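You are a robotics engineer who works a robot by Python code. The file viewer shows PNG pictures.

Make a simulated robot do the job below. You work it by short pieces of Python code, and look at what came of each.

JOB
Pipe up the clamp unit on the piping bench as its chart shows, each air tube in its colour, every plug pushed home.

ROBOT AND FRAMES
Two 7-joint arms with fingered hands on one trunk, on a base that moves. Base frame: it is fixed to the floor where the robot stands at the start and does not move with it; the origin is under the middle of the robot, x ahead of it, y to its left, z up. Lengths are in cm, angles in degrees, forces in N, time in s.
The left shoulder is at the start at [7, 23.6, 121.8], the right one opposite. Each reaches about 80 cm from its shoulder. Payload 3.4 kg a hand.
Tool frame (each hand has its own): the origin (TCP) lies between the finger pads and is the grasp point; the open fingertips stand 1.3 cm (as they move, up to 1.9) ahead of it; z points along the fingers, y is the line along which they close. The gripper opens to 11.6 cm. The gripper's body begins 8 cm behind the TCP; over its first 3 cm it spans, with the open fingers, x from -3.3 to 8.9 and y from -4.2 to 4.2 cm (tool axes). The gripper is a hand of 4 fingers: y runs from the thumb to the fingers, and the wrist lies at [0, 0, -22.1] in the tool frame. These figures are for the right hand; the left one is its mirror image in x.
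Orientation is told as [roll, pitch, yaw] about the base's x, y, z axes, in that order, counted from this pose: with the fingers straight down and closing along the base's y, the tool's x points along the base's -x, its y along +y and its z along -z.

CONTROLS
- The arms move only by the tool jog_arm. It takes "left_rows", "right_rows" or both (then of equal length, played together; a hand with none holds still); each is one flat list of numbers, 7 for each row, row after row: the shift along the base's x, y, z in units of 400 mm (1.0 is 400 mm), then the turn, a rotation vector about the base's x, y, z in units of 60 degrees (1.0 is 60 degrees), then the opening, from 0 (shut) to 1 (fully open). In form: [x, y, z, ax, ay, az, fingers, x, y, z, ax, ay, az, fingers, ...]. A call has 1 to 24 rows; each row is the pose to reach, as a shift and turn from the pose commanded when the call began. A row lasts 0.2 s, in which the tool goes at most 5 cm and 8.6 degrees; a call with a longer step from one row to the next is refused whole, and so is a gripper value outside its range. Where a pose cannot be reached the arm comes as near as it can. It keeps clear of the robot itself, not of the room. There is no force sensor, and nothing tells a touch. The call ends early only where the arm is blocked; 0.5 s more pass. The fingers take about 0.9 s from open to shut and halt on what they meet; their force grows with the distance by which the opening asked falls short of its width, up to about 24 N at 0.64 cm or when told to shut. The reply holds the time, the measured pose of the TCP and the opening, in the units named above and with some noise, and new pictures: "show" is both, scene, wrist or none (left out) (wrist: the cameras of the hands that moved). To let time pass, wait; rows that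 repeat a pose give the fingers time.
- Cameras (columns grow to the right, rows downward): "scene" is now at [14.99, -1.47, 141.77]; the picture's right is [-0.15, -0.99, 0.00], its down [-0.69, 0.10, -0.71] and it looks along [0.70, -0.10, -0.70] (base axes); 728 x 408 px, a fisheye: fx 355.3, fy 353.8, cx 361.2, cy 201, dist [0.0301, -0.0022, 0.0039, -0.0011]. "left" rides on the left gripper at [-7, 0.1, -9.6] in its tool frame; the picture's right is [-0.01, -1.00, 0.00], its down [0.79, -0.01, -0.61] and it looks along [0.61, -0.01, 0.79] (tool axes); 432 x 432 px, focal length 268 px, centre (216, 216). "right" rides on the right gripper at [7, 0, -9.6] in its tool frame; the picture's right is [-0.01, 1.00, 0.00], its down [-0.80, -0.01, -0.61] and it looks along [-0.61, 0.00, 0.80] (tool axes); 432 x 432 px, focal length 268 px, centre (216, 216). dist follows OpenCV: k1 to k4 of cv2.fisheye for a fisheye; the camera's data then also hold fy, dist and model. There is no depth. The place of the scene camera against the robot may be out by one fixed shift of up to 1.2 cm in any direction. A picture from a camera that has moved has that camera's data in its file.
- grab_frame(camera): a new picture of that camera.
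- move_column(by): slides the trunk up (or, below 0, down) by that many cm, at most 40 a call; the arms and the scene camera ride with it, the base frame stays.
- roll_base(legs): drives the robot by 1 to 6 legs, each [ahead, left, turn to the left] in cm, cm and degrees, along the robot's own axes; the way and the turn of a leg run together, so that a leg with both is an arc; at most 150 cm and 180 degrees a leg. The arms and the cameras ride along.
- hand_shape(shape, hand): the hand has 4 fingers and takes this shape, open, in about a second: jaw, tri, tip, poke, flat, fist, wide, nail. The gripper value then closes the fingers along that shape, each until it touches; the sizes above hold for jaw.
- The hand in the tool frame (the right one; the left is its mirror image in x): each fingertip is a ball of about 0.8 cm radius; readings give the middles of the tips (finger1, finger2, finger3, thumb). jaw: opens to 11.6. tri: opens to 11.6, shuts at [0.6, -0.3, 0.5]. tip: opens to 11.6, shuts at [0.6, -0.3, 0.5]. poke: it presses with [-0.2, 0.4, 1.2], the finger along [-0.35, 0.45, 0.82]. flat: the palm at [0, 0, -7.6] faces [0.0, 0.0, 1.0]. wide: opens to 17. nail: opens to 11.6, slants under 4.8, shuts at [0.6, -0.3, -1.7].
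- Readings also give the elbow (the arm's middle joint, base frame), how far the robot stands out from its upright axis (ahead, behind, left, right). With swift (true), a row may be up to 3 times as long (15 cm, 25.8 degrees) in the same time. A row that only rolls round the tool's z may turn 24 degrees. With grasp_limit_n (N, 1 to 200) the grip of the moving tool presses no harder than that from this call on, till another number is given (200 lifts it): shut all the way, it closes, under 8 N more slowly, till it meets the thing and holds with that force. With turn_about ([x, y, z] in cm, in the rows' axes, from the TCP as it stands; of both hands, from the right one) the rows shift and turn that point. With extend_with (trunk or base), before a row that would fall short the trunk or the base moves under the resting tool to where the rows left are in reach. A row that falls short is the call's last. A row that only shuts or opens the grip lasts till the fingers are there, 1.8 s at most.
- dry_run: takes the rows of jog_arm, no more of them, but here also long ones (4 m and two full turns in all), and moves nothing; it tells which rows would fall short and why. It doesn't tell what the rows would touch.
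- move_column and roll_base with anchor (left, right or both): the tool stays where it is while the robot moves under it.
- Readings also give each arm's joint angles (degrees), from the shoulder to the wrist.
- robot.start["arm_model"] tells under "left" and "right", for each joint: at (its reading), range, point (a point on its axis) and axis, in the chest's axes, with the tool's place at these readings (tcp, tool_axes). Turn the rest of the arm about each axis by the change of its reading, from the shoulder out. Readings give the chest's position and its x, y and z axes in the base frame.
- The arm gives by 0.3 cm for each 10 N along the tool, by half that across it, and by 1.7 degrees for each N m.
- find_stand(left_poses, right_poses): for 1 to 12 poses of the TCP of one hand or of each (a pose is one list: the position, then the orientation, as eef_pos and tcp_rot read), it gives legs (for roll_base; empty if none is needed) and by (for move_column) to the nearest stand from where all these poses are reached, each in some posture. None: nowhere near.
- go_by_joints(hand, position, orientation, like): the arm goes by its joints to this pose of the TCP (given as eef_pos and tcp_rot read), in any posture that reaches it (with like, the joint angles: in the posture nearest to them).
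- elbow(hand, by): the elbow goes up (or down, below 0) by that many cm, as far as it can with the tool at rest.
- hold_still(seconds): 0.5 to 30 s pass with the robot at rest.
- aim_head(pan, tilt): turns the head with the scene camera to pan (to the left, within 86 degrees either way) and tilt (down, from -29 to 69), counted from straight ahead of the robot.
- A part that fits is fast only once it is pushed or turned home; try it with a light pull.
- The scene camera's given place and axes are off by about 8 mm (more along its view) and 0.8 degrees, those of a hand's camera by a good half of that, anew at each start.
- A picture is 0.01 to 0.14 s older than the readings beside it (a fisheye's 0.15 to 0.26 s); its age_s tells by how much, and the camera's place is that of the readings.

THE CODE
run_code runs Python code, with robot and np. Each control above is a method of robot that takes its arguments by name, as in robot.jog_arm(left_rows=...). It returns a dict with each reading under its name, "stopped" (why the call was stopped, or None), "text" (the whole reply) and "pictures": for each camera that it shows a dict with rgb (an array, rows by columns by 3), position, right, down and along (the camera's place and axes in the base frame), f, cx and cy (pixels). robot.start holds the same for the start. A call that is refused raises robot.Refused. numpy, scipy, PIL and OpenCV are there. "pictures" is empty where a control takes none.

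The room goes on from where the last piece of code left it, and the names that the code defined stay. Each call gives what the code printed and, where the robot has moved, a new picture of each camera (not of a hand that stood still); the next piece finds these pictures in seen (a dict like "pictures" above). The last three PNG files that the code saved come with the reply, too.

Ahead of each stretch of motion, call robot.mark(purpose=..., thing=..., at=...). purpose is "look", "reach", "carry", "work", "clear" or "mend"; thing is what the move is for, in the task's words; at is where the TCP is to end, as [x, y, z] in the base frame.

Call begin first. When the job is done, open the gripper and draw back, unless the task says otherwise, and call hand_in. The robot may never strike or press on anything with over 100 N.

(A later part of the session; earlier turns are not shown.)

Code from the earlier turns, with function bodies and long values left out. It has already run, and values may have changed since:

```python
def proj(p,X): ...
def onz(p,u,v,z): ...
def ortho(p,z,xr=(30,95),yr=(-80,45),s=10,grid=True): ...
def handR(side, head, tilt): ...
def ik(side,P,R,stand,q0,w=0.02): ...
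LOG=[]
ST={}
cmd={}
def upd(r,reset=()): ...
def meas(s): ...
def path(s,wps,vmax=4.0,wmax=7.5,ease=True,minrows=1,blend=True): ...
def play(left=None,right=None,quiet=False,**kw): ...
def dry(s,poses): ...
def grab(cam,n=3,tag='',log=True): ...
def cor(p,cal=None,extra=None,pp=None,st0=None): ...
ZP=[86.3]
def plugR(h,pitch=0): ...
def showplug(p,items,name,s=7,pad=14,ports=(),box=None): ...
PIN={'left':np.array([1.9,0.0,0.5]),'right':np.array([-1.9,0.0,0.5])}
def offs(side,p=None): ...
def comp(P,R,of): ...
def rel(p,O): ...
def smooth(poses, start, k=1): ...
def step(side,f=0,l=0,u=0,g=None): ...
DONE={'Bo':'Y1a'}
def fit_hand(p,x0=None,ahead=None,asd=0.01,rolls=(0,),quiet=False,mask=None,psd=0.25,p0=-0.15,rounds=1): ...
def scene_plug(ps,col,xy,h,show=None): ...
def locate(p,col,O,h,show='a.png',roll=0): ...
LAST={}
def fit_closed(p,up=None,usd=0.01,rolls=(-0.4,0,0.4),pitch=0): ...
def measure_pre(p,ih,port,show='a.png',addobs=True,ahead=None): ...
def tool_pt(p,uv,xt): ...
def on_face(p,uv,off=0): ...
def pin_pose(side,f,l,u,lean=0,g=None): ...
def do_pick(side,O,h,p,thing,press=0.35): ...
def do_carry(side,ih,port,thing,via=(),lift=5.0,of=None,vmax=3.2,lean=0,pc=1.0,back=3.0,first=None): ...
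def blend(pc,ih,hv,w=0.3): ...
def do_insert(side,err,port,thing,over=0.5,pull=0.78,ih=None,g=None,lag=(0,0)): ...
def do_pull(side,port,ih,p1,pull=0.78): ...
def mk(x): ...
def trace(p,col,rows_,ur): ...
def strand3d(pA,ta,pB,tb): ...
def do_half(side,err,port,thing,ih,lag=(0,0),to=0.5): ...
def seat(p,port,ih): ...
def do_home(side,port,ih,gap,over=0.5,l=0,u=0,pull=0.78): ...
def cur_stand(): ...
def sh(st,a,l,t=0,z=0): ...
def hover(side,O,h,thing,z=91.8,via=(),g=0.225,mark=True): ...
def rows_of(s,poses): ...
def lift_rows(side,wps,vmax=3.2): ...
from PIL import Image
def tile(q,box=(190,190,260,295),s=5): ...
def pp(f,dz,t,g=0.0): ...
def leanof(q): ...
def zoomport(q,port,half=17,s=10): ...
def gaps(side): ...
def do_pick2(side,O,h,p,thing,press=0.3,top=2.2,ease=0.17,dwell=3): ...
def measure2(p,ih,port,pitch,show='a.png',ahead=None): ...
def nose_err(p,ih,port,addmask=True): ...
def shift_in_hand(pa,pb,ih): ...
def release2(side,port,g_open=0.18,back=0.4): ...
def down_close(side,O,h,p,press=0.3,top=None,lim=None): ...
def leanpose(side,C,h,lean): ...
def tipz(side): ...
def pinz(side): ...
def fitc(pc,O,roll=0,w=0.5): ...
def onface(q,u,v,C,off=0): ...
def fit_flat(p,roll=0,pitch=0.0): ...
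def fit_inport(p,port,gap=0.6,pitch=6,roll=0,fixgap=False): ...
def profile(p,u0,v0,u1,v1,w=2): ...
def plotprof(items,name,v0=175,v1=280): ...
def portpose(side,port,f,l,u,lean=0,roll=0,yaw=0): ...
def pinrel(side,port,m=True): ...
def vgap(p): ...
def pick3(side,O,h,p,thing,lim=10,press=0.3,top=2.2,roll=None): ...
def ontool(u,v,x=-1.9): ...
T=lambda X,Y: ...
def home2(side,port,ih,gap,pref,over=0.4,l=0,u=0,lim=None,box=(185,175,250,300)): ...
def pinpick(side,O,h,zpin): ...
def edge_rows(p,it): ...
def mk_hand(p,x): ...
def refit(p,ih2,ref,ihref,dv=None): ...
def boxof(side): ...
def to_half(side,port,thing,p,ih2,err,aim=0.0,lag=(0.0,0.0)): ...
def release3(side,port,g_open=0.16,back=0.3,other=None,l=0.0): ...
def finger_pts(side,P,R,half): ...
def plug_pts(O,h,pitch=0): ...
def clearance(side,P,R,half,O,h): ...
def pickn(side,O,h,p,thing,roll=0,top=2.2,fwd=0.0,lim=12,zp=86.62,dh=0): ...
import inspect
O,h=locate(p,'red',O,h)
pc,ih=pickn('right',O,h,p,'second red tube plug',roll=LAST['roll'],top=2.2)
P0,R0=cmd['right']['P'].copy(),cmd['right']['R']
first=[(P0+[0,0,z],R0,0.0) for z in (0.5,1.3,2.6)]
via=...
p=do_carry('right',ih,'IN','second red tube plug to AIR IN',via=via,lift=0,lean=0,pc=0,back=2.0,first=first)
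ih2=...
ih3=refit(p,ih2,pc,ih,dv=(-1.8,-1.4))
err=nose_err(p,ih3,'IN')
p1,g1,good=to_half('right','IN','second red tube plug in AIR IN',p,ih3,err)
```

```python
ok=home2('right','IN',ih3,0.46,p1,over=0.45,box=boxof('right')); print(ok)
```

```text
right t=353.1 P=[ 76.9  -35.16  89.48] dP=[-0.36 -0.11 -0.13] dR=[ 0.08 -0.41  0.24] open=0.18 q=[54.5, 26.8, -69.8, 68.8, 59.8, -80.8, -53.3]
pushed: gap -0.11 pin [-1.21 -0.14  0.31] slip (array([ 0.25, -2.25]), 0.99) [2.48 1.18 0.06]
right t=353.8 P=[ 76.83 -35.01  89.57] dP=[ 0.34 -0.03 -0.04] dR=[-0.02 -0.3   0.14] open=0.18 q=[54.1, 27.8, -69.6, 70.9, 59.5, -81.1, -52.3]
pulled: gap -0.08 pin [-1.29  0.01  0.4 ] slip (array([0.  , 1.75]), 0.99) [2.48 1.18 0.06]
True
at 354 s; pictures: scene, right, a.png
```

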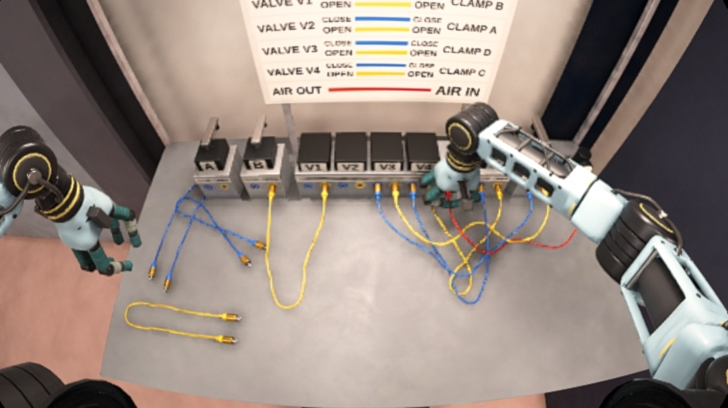

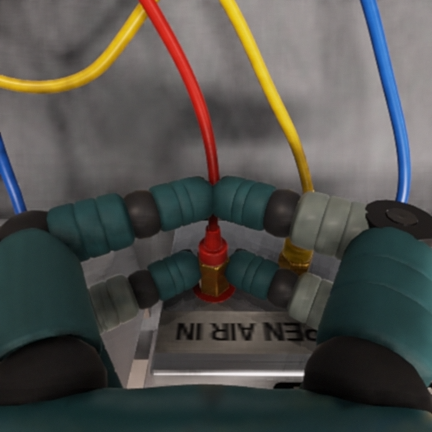

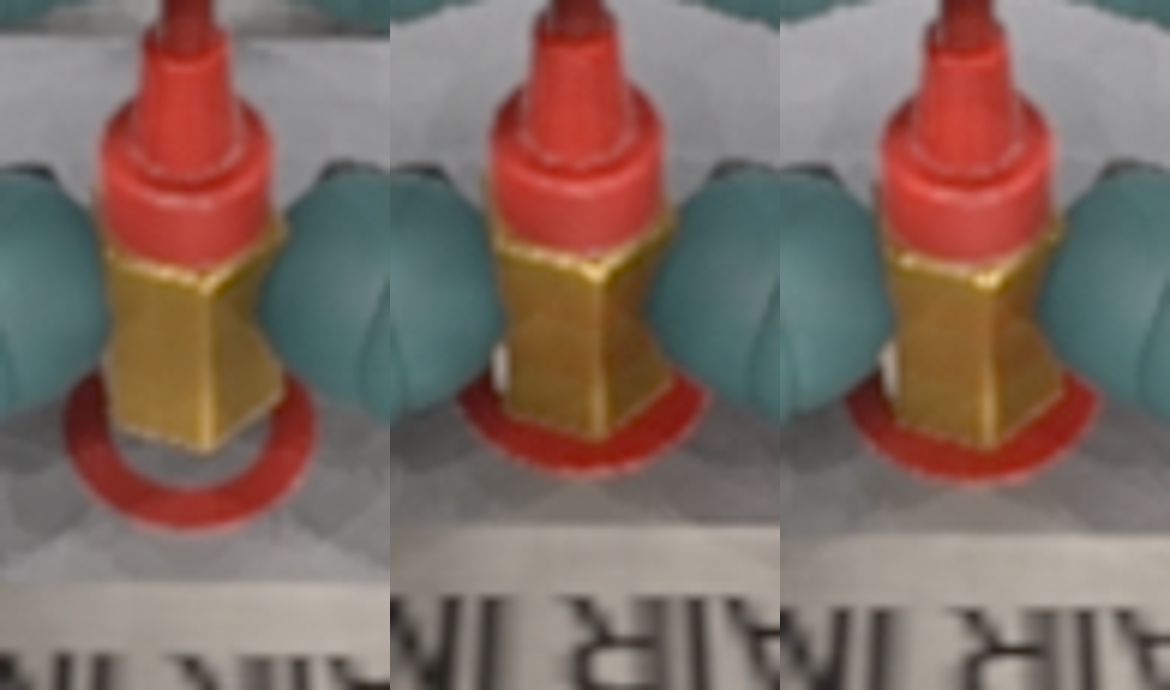

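```python
DONE['IN']=True
side='right'; Pend=np.array([58.0,-47.0,104.0])
robot.mark(purpose="clear", thing="plug in AIR IN", at=[float(x) for x in Pend])
g=0.145
rows=[step(side,0.3,-0.05,0,g),step(side,0.2,-0.15,0.8,g),step(side,-0.4,-0.2,2.2,g),step(side,-1.8,-0.3,4.2,0.16)]
sv=dict(cmd[side]); cmd[side]=dict(P=rows[-1][0],R=rows[-1][1],g=0.16)
rest=smooth(path(side,[(rows[-1][0]+[-3,-1,3.5],None,0.2),(Pend,handR('right',5,0),0.3)],vmax=3.8),rows[-1][0]); cmd[side]=sv
print(dry(side,rows+rest)); play(right=rows+rest)
ps=grab('scene',6,'left plan'); ortho(cor(ps),ZP[0]-0.3,(38,98),(-30,42),16).save('a.png'); Image.fromarray(ps['rgb']).resize((1456,816),Image.LANCZOS).save('b.png')
pl=grab('left',4,'left plan')
```

```text
every row is in reach
right fingertips at the last pose, as now bent (base frame): [[56.1, -46.5, 105.7], [59.8, -45.6, 105.7], [60.0, -48.1, 105.7], [56.2, -47.7, 105.7]]
right t=356.9 P=[ 58.17 -47.   104.02] dP=[0.17 0.   0.02] dR=[ 0.22 -0.18 -0.2 ] open=3.4 q=[47.9, 81.8, -58.0, 129.4, 79.5, -85.6, -53.8]
at 357 s; pictures: scene, right, a.png, b.png
```

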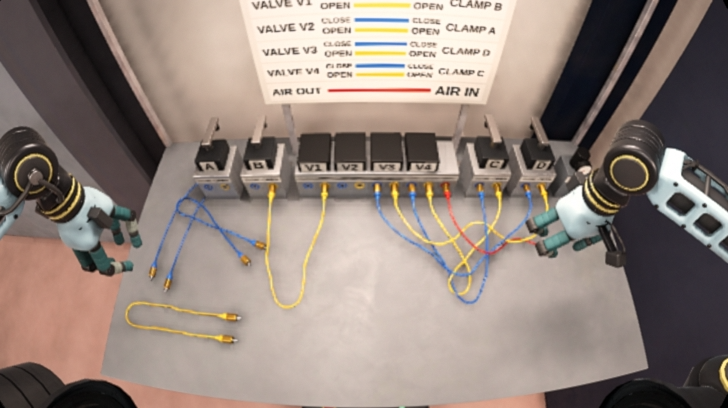

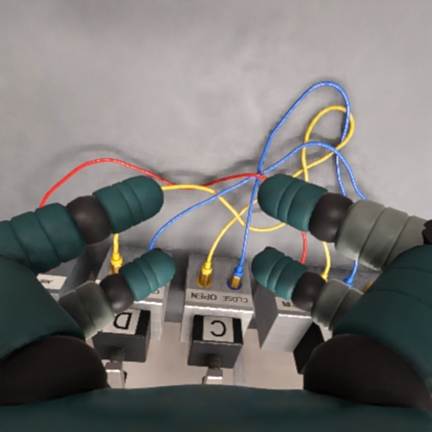

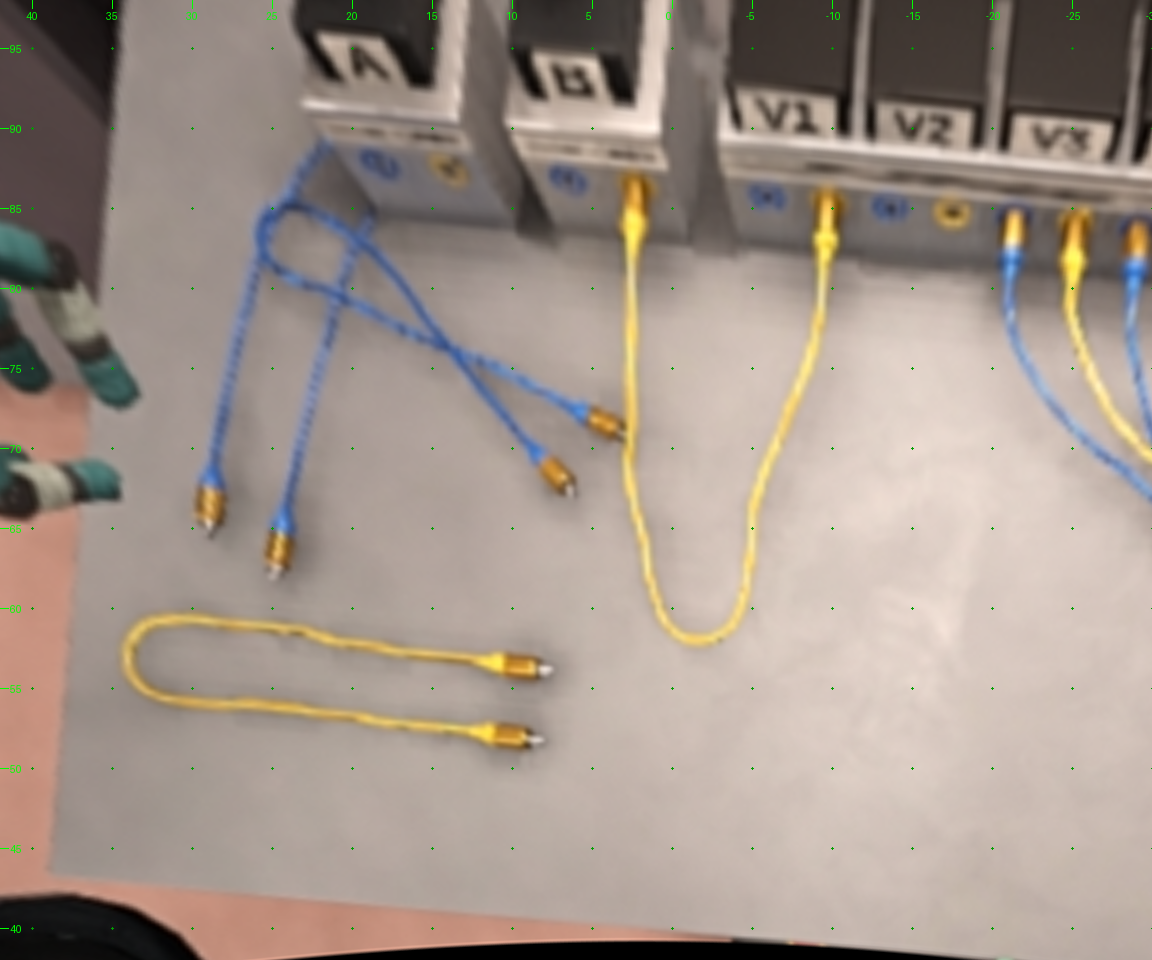

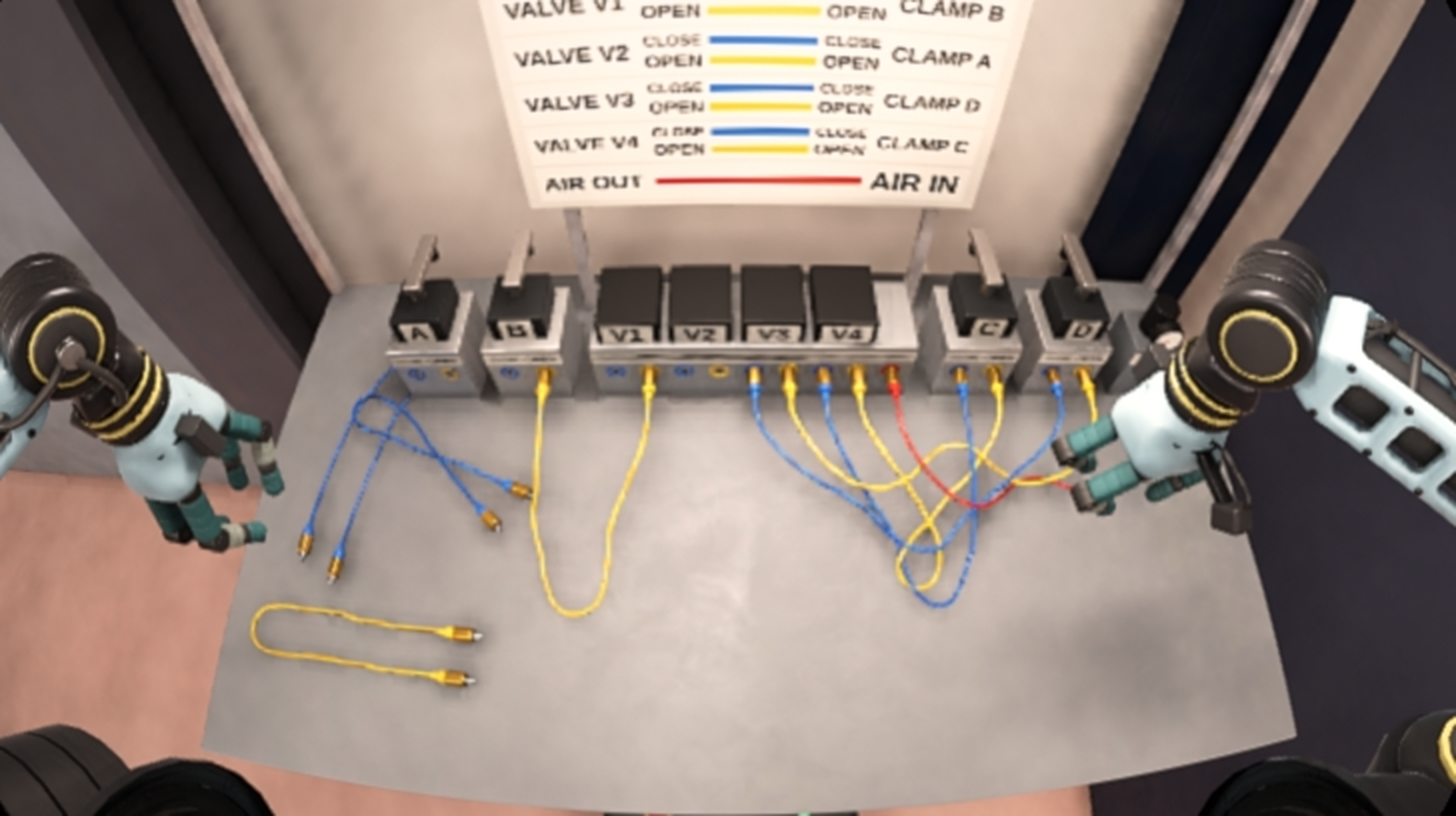

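```python
Image.fromarray(pl['rgb']).crop((216,0,432,260)).resize((1080,1300),Image.LANCZOS).save('a.png')
print([(q['id'],q['tag']) for q in LOG if q.get('cam')=='left'][-14:])
Image.fromarray(ps['rgb']).crop((140,175,290,275)).resize((1350,900),Image.LANCZOS).save('b.png')
```

```text
[(31, 'V1o pull'), (33, 'V1o released'), (36, 'R hover'), (146, 'B1a near'), (147, 'blue tube plug (front tube, far plug) closed'), (149, 'B1a closed later'), (150, 'V3c pre'), (151, 'V3c mouth'), (152, 'V3c half'), (153, 'V3c home'), (154, 'V3c pull'), (155, 'V3c released'), (166, 'red from above'), (190, 'left plan')]
at 357 s; pictures: a.png, b.png
```

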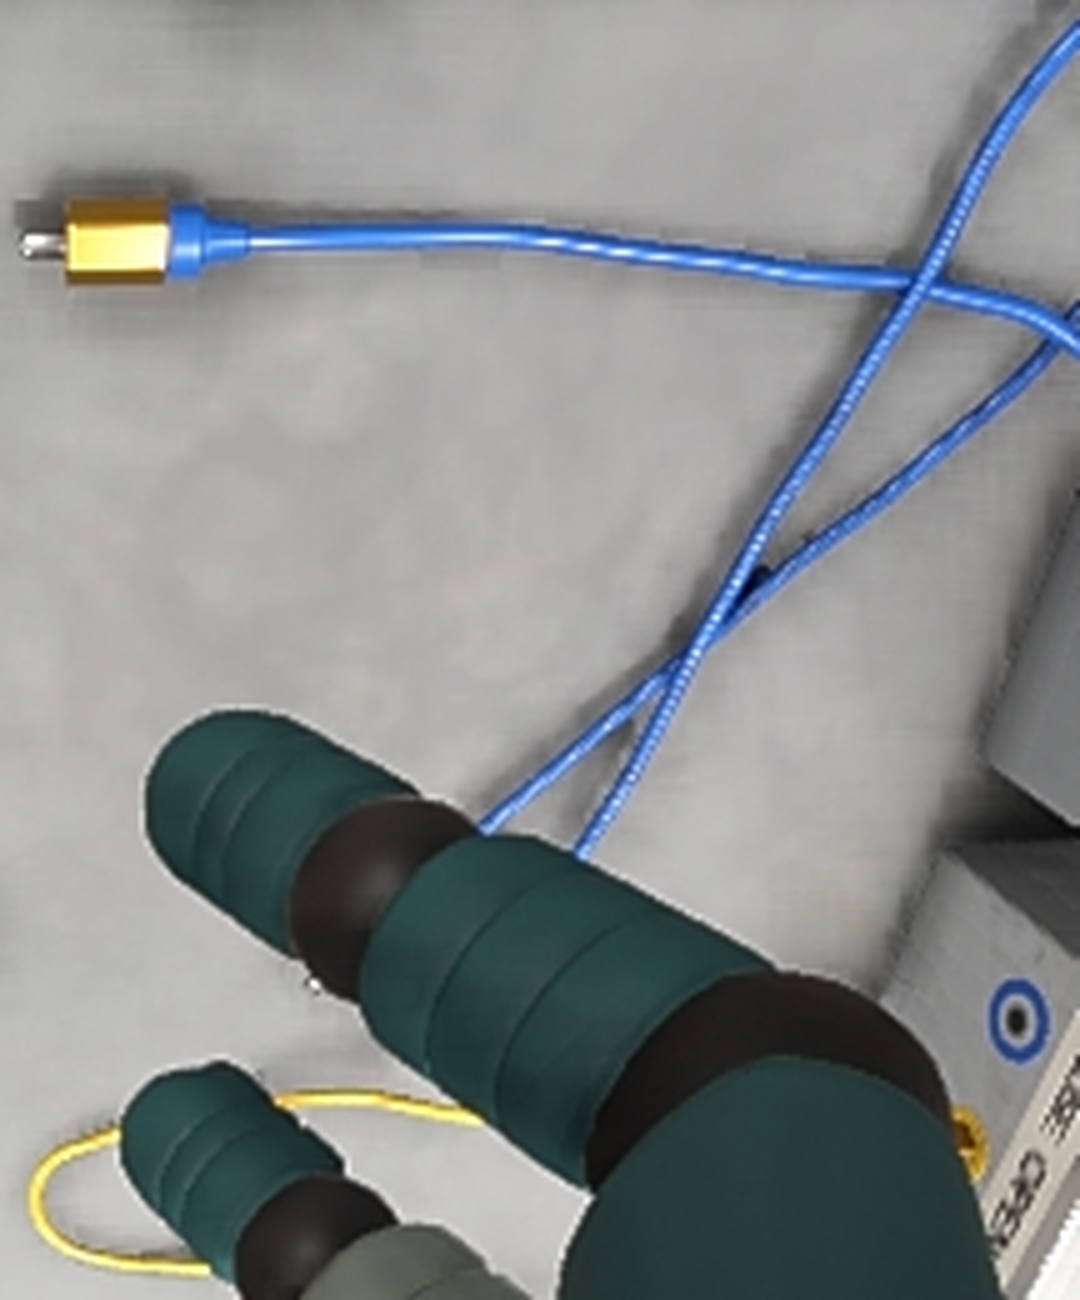

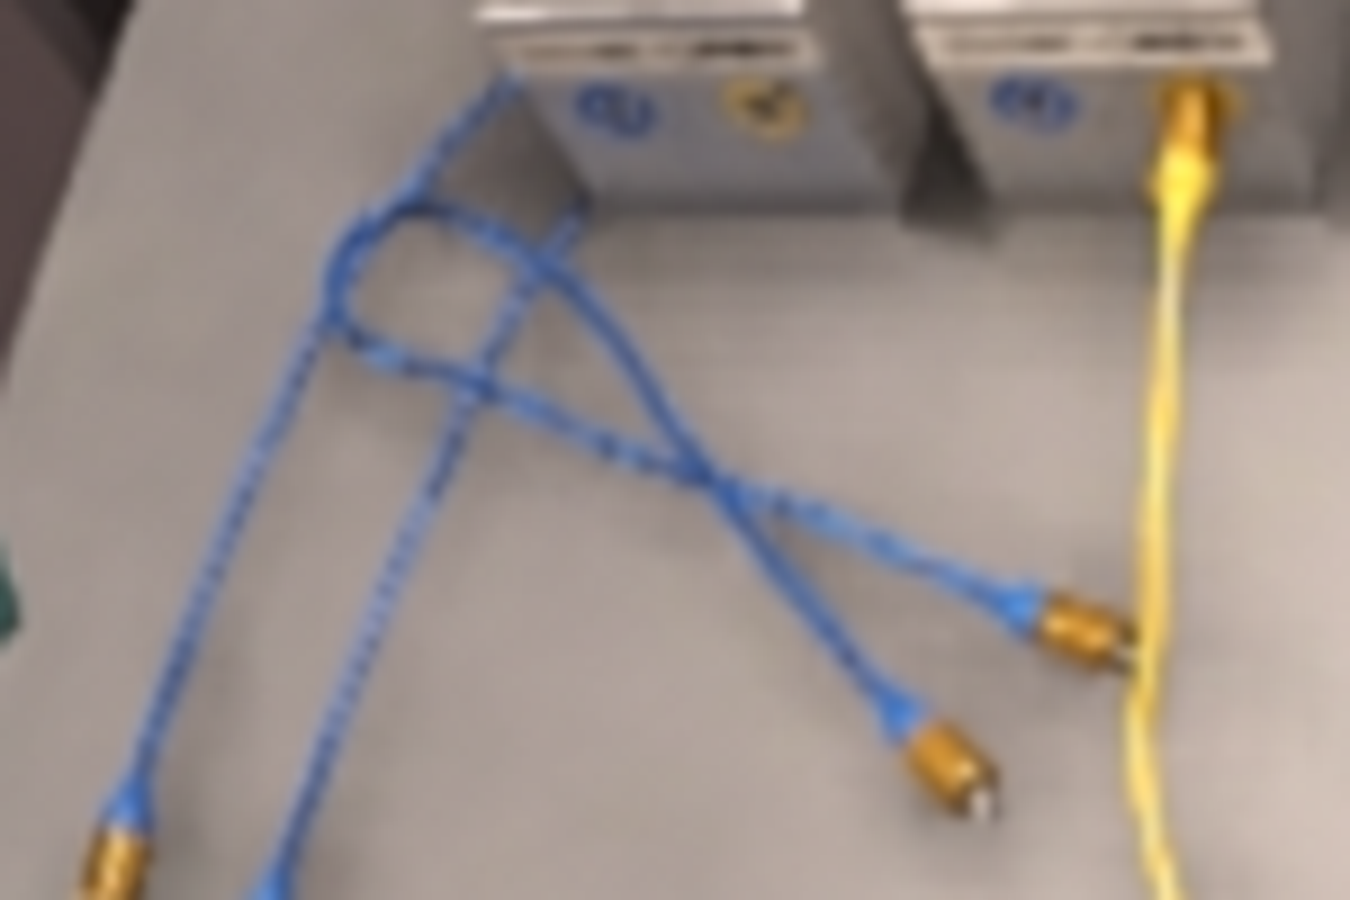

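```python
T=np.array([82.5,21.5,86.4]); tiles=[]
for q in LOG:
    if q.get('cam') in('left','right'):
        c=cor(q); d=T-c['position']
        if d@c['along']>1:
            uv=proj(c,T)
            if -10<uv[0]<442 and -10<uv[1]<380 and np.linalg.norm(d)<45: print(q['id'],q['tag'],np.round(uv),round(np.linalg.norm(d)))
Image.fromarray(pl['rgb']).crop((372,0,432,110)).resize((720,1320),Image.BICUBIC).save('a.png')
```

```text
190 left plan [432.  43.] 38
at 357 s; pictures: a.png
```

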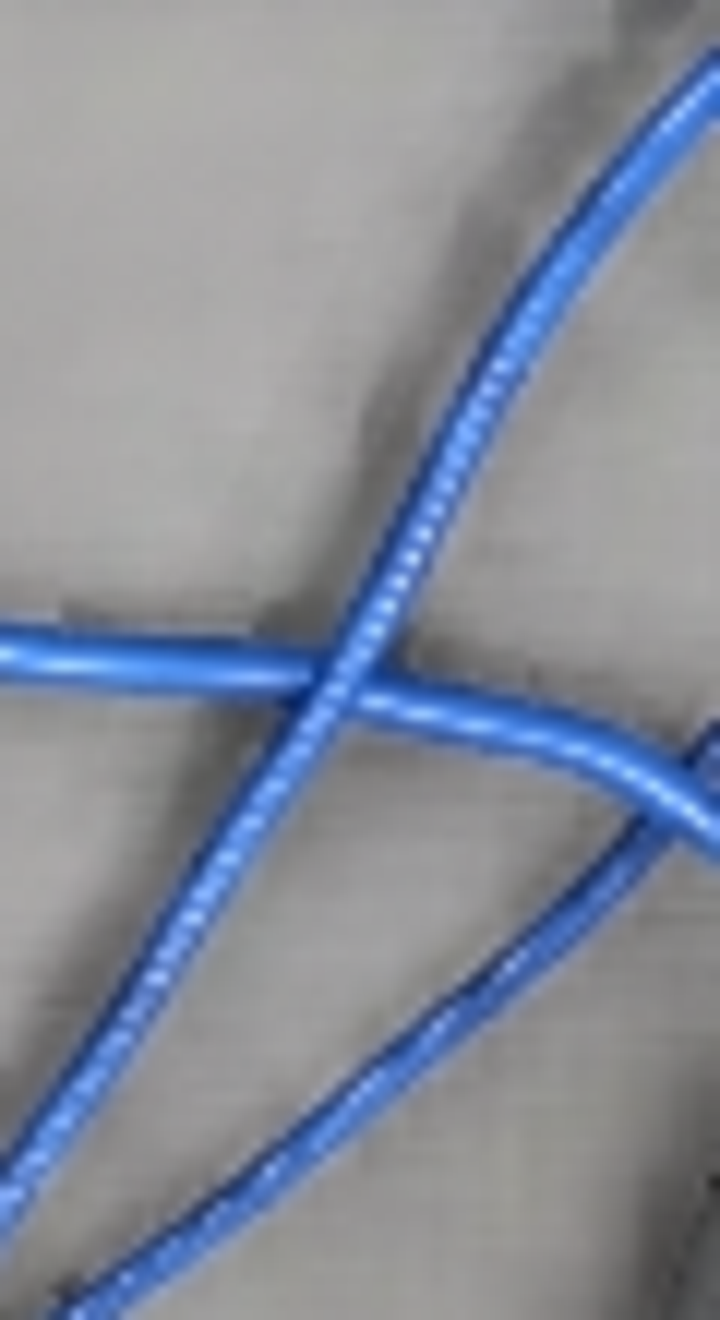

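```python
O,h=scene_plug(ps,'blue',np.array([71.0,3.3]),-116,show='a.png'); Ob,hb=scene_plug(ps,'blue',np.array([67.6,6.6]),-143)
st=cur_stand(); q0=np.array(ST['left_joint angles']); PINs=PIN['left'].copy(); PIN['left']=np.array([1.9,0,-1.72])
for nm,(P_,R_) in dict(hover=pinpick('left',O,h,91.3),pick=pinpick('left',O,h,86.6),Bc=portpose('left','Bc',-1.3,0,0),V1c=portpose('left','V1c',-1.3,0,0),Ac=portpose('left','Ac',-1.3,0,0),V2o=portpose('left','V2o',-1.3,0,0),B3r=pinpick('left',np.array([62.5,24.7,86.6]),172,86.6),Y=pinpick('left',np.array([51.8,9,86.6]),-93,91.3)).items():
    q,e,el=ik('left',P_,R_,st,q0); print(nm,np.round(P_,1),np.round(q),round(e,2))
PIN['left']=PINs
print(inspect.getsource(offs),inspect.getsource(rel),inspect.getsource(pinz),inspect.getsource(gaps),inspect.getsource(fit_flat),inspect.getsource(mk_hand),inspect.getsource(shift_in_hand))
```

```text
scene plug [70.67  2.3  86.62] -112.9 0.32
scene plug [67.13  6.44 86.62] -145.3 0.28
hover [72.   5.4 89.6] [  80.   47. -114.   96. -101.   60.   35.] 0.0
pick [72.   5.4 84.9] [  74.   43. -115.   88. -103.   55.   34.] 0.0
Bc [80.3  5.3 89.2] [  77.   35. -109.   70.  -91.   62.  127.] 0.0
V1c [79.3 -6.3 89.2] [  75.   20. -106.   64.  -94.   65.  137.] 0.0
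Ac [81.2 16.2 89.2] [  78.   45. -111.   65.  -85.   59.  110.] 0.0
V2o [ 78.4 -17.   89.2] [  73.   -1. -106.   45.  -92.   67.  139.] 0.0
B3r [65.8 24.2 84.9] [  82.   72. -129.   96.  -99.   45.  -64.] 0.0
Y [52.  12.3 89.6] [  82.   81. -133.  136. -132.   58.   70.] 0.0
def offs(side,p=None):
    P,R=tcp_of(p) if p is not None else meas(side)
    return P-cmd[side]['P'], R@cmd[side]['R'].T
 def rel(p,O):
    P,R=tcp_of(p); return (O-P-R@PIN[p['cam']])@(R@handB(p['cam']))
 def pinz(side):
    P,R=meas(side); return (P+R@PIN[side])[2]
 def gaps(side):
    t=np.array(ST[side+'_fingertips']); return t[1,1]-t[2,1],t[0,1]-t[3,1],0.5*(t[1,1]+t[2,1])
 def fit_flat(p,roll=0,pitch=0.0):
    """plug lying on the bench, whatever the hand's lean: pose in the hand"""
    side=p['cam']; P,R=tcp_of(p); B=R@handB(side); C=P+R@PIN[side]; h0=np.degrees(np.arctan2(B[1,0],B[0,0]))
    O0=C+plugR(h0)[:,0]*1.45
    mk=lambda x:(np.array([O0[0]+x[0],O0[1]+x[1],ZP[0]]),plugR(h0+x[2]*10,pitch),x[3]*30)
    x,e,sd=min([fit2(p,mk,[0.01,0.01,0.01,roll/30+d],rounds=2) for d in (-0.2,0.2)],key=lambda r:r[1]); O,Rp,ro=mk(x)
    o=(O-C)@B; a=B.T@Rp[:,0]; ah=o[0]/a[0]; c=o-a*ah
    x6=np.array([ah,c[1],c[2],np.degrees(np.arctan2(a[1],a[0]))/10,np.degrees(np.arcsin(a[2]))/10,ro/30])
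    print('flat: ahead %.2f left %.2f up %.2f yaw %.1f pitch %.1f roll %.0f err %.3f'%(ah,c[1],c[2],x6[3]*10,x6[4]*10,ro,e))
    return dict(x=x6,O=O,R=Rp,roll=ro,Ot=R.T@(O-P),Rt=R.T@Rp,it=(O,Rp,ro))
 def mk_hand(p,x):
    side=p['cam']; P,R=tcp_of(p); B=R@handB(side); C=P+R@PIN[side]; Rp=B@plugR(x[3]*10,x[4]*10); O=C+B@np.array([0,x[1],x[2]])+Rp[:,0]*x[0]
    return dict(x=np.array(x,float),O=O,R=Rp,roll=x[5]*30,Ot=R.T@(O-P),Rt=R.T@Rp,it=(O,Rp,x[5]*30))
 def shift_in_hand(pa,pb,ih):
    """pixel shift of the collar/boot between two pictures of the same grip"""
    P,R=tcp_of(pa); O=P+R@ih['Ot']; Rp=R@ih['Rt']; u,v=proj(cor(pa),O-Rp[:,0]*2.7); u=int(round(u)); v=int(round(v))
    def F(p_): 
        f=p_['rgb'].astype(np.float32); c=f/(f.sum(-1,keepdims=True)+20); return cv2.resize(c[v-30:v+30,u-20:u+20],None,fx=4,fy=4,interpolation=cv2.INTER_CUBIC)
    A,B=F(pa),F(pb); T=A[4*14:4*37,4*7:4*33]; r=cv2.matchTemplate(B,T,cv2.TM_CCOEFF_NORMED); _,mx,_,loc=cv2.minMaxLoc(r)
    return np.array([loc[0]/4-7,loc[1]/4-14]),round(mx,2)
at 357 s; pictures: a.png
```

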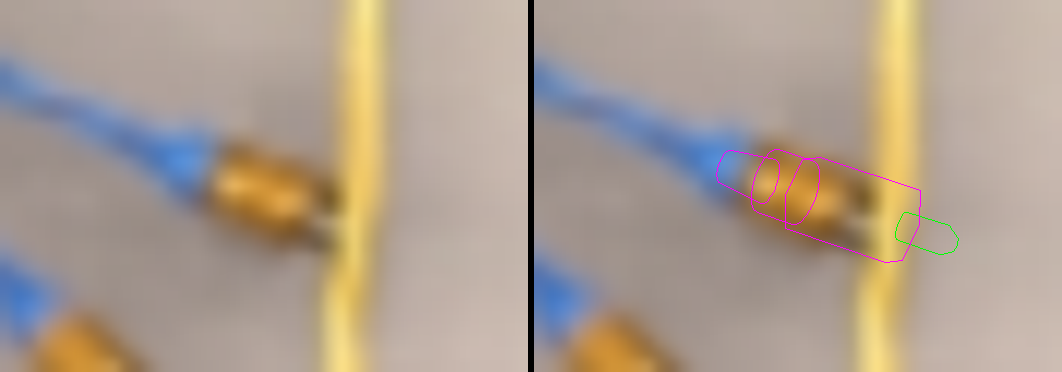

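```python
O=np.array([71.1,3.4,ZP[0]]); h=-114.0
PIN['left']=np.array([1.9,0,-1.72]); Ph,Rh=pinpick('left',O,h,91.8)
robot.mark(purpose="reach", thing="blue tube plug for clamp B CLOSE", at=[float(x) for x in Ph])
r=robot.hand_shape(shape='nail',hand='left'); upd(r); cmd['left']['g']=1.0; print(r['stopped'],meas('left')[0],cmd['left']['P'],ST['left_fingertips'])
rows=smooth(path('left',[(Ph+[-1.5,2.0,4.0],handR('left',h+2,0),0.22),(Ph,Rh,0.21)],vmax=3.6),cmd['left']['P'])
d=dry('left',rows); print(len(rows),d)
if d.startswith('every row'):
    play(left=rows); p=grab('left',4,'B2a hover'); O,h=locate(p,'blue',O,h); print(ST['left_fingertips'])
```

```text
None [ 60.7   20.84 108.18] [ 60.68  20.78 108.32] [[-1.9, 6.52, 0.49], [1.85, 6.44, 0.49], [1.85, -6.46, 0.43], [-1.8, -6.45, 0.49]]
9 every row is in reach
left fingertips at the last pose, as now bent (base frame): [[67.3, 10.9, 89.4], [65.7, 7.4, 89.4], [77.6, 2.1, 89.4], [79.2, 5.6, 89.4]]
left t=360.8 P=[72.49  6.45 89.64] dP=[ 0.04  0.02 -0.44] dR=[ 0.08  0.18 -0.1 ] open=2.45 q=[86.8, 47.0, -122.5, 95.8, -96.6, 55.7, 32.6]
plug [70.97  2.98 86.62] heading -114.1 pitch -11.4 roll -10 err 0.519 rel [ 1.97  0.02 -4.95] [np.float64(-11.4), np.float64(-2.8)]
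[[-1.87, 2.04, -1.76], [1.91, 2.0, -1.84], [1.95, -1.96, -1.65], [-1.82, -2.0, -1.72]]
at 361 s; pictures: scene, left, a.png
```

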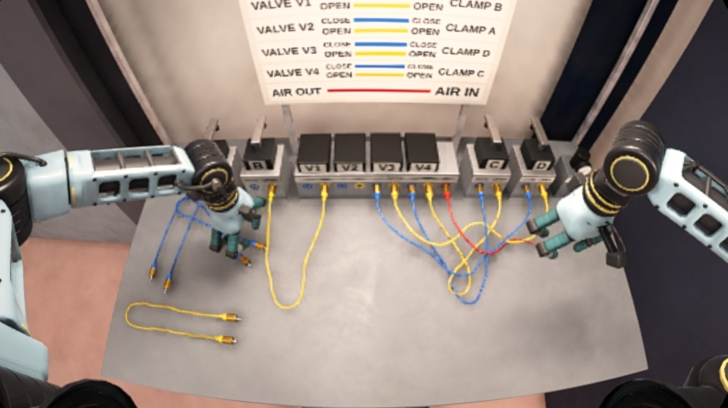

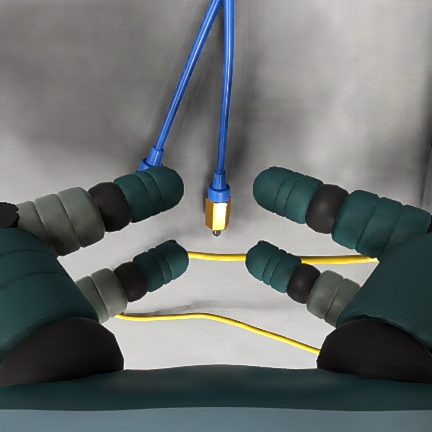

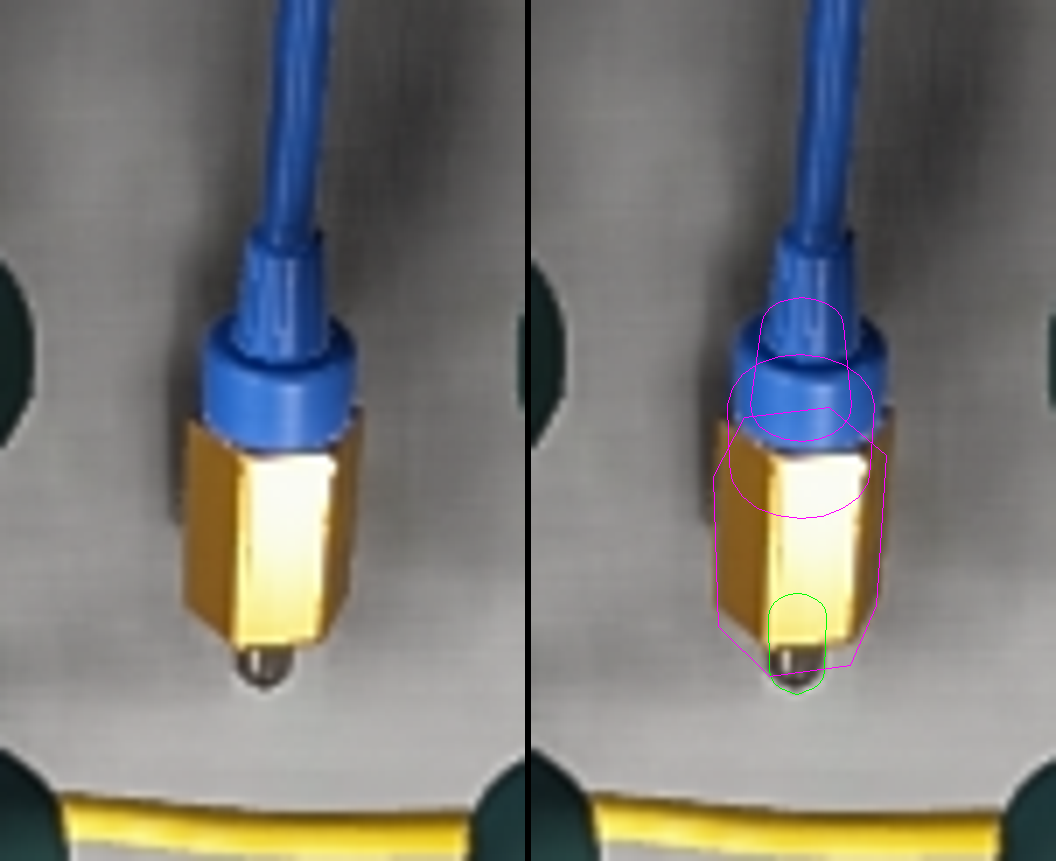

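```python
def despec(p,O,h,r=26):
    q=dict(p); im=p['rgb'].copy(); u,v=np.round(proj(cor(p),O-plugR(h)[:,0]*1.0)).astype(int)
    sub=im[max(v-r,0):v+r,max(u-r,0):u+r]; m=(sub[...,0]>225)&(sub[...,1]>205)&(sub[...,0].astype(int)>=sub[...,2].astype(int)-3)
    sub[m]=(190,135,35); q['rgb']=im; return q
p2=despec(p,O,h); O,h=locate(p2,'blue',np.array([71.15,3.4,ZP[0]]),-116)
c=cor(p); im=p['rgb'].astype(int); blue=(im[...,2]-im[...,0]>60)
P_,R_=pinpick('left',O,h,86.62); C=P_+R_@PIN['left']; B=plugR(h)
for v in (150,135,120,100,80,60,40):
    us=np.where(blue[v,120:260])[0]+120; grp=np.split(us,np.where(np.diff(us)>1)[0]+1)
    print(v,[np.round((onz(c,g.mean(),v,86.5)-C)@B,2)[:2].tolist() for g in grp if len(g)])
print('B2b front',(Ob-C)@B,'boot end',(Ob-plugR(hb)[:,0]*3.5-C)@B)
```

```text
plug [71.05  3.17 86.67] heading -115.8 pitch 1.4 roll -7 err 0.362 rel [ 1.77  0.01 -4.9 ] [np.float64(1.4), np.float64(-17.1)]
150 [[-3.24, -3.31], [-3.37, 0.04]]
135 [[-4.05, -2.93], [-4.17, 0.05]]
120 [[-4.81, -2.6], [-4.91, 0.06]]
100 [[-5.74, -2.19], [-5.83, 0.12]]
80 [[-6.6, -1.79], [-6.67, 0.12]]
60 [[-7.38, -1.42], [-7.44, 0.13]]
40 [[-8.11, -1.08], [-8.16, 0.11]]
B2b front [ 0.18 -4.95 -0.  ] boot end [-2.86 -3.23 -0.  ]
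at 361 s; pictures: a.png
```

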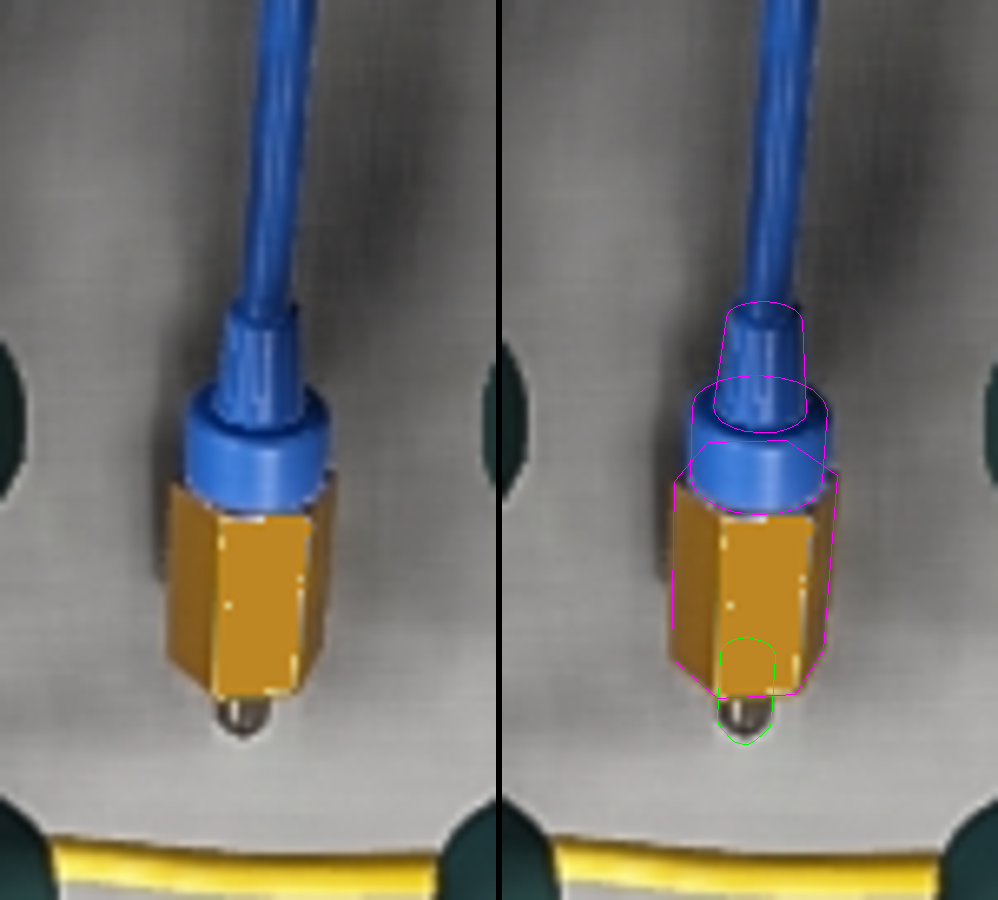

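```python
def pickn(side,O,h,p,thing,roll=0,top=2.2,fwd=0.0,lim=12,zp=86.62,dh=0):
    of=offs(side,p); of=(np.array([of[0][0],of[0][1],0.5*of[0][2]]),of[1])
    P,R=pinpick(side,O,h,zp); C=P+R@PIN[side]; R=handR(side,h+dh,0); P=C-R@PIN[side]; P,R=comp(P,R,of); g=cmd[side]['g']; u=plugR(h)[:,0]*fwd
    robot.mark(purpose="reach", thing=thing, at=[float(x) for x in P+[0,0,0.2]])
    rows=(path(side,[(P+u+[0,0,top],R,g)],vmax=2.0,ease=False) if top else [])+[(P+u+[0,0,1.0],R,g),(P+u*0.8+[0,0,0.35],R,g)]+([(P+[0,0,0.2],R,g)] if fwd else [])+[(P,R,g),(P,R,0.0)]
    play(**{side:rows},grasp_limit_n=5); print('5N: pin z %.2f'%pinz(side),np.round(gaps(side),2))
    play(**{side:[step(side,0,0,-0.1)]*2},grasp_limit_n=lim); print('pin z %.2f'%pinz(side),ST[side+'_fingertips'],np.round(gaps(side),2))
    if gaps(side)[0]>2.68 or gaps(side)[1]>1.8:
        play(**{side:[step(side,0,0,0.05)]*2}); print('dwell pin z %.2f'%pinz(side),ST[side+'_fingertips'],np.round(gaps(side),2))
    pc=despec(grab(side,4,thing+' closed'),O,h,r=36); f=fit_flat(pc,roll); hv=rel(pc,O); print('hover-based',hv)
    ah=0.6*f['x'][0]+0.4*hv[0] if abs(f['x'][0]-hv[0])<0.35 else f['x'][0]
    ih=fit_hand(pc,x0=f['x'],ahead=ah,rolls=(f['x'][5],),psd=0.003,p0=f['x'][4])
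    showplug(pc,[ih['it']],'a.png',pad=20)
    return pc,ih
cmd['left']['P']=cmd['left']['P']-[0,0,0.14]; cmd['left']['g']=0.18
pc,ih=pickn('left',O,h,p,'blue tube plug for clamp B CLOSE',roll=LAST['roll'],top=2.2)
```

```text
left t=363.1 P=[72.41  6.21 85.29] dP=[0.01 0.14 0.34] dR=[-0.05  0.1  -0.25] open=0.45 q=[80.2, 42.6, -122.8, 88.7, -98.4, 50.5, 30.6]
5N: pin z 87.01 [ 2.9   1.67 -0.07]
left t=363.7 P=[72.46  6.2  85.24] dP=[0.06 0.13 0.39] dR=[ 0.04  0.06 -0.25] open=0.3 q=[80.2, 42.4, -122.8, 88.6, -98.5, 50.5, 30.7]
pin z 86.96 [[-1.89, 0.85, -1.8], [1.88, 1.19, -1.83], [1.94, -1.28, -1.86], [-1.87, -0.64, -1.85]] [ 2.47  1.49 -0.05]
flat: ahead 1.24 left 0.01 up -0.09 yaw 0.7 pitch 0.3 roll -6 err 0.445
hover-based [ 1.52 -0.02 -0.04]
in hand: ahead 1.34 left 0.01 up -0.18 yaw 0.7 pitch 0.3 roll -6  err 0.445 nose [ 2.34  0.04 -0.17]
at 364 s; pictures: scene, left, a.png
```

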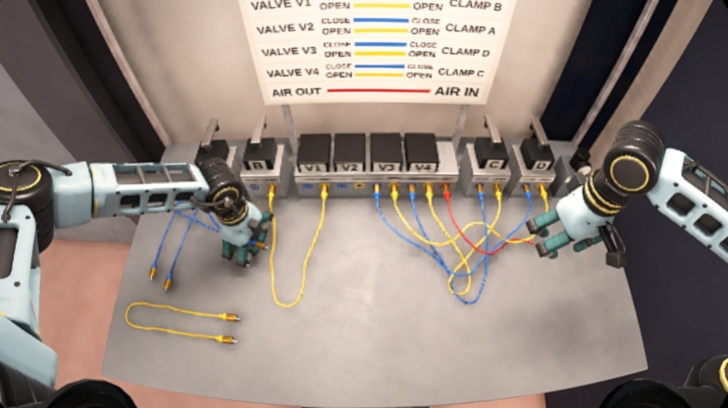

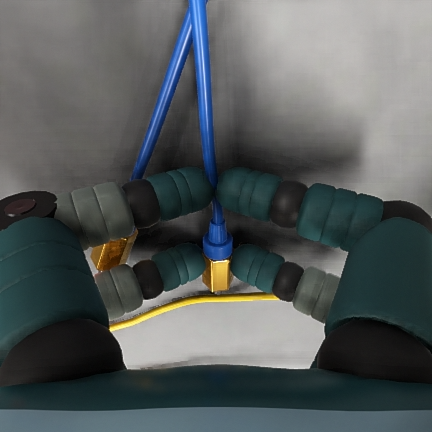

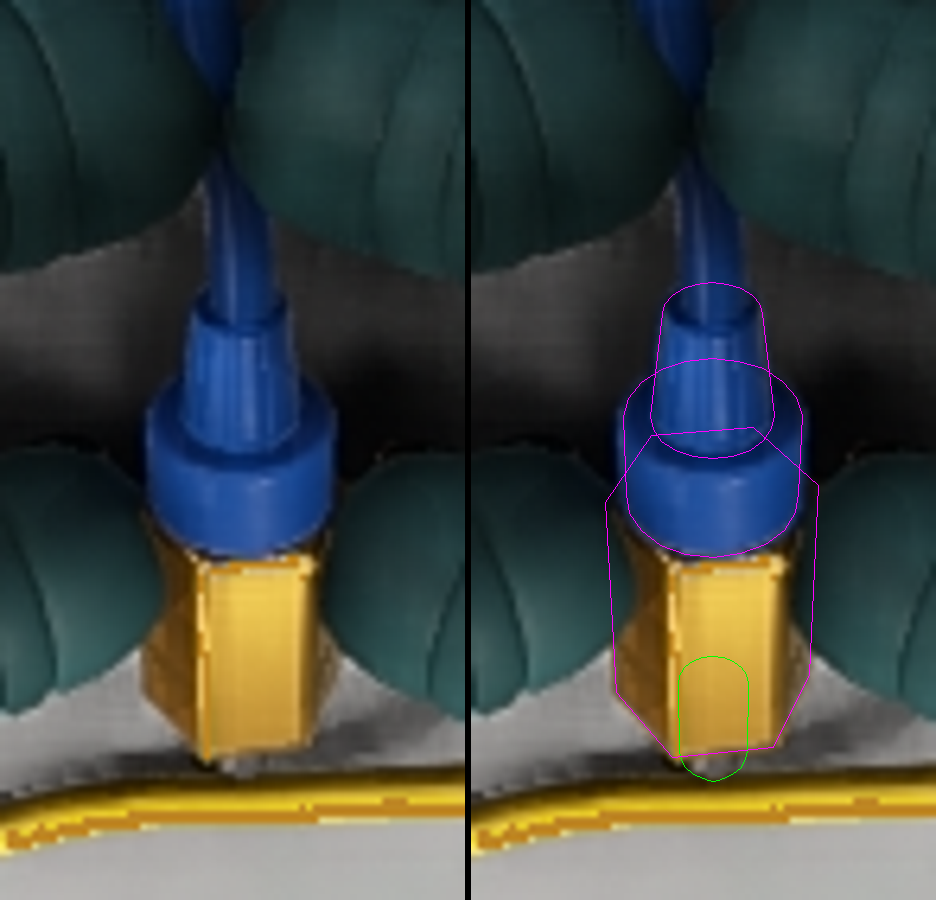

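```python
P0,R0=cmd['left']['P'].copy(),cmd['left']['R']; bk=-plugR(h)[:,0]
first=[(P0+[0,0,z]+bk*b,R0,0.0) for z,b in ((0.5,0.0),(1.2,0.35),(2.4,0.9))]
via=[(np.array([73.6,8.2,89.8]),handR('left',-98,0),0.0),(np.array([75.0,7.8,90.5]),handR('left',-55,0),0.0)]
p=do_carry('left',ih,'Bc','blue tube plug to clamp B CLOSE',via=via,lift=0,lean=0,pc=0,back=1.8,first=first)
if p is not None:
    print(np.round(gaps('left'),2), shift_in_hand(pc,p,ih))
    ih2,err=measure2(p,ih,'Bc',0.0)
    Image.fromarray(np.hstack([tile(q,(184,212,254,332),7) for q in (pc,p)])).save('b.png')
```

```text
left t=368.7 P=[77.93  5.58 89.34] dP=[-0.03  0.1  -0.02] dR=[ 0.21  0.08 -0.45] open=0.29 q=[83.2, 38.8, -117.9, 79.6, -89.9, 57.4, 131.3]
tips [[-1.89, 0.85, -1.8], [1.88, 1.19, -1.83], [1.94, -1.28, -1.86], [-1.87, -0.64, -1.85]]
[ 2.47  1.49 -0.05] (array([ 0.25, -0.5 ]), 0.9)
in hand: ahead 1.35 left 0.01 up -0.24 yaw 0.8 pitch -0.0 roll -5  err 0.444 nose [ 2.35  0.04 -0.24]
ring off [ 0.04 -0.07] fit 0.47 nose rel port (fwd,left,up) [-1.13  0.02 -0.04] plug yaw/pitch vs face [-0.4  -0.06]
at 369 s; pictures: scene, left, a.png, b.png
```

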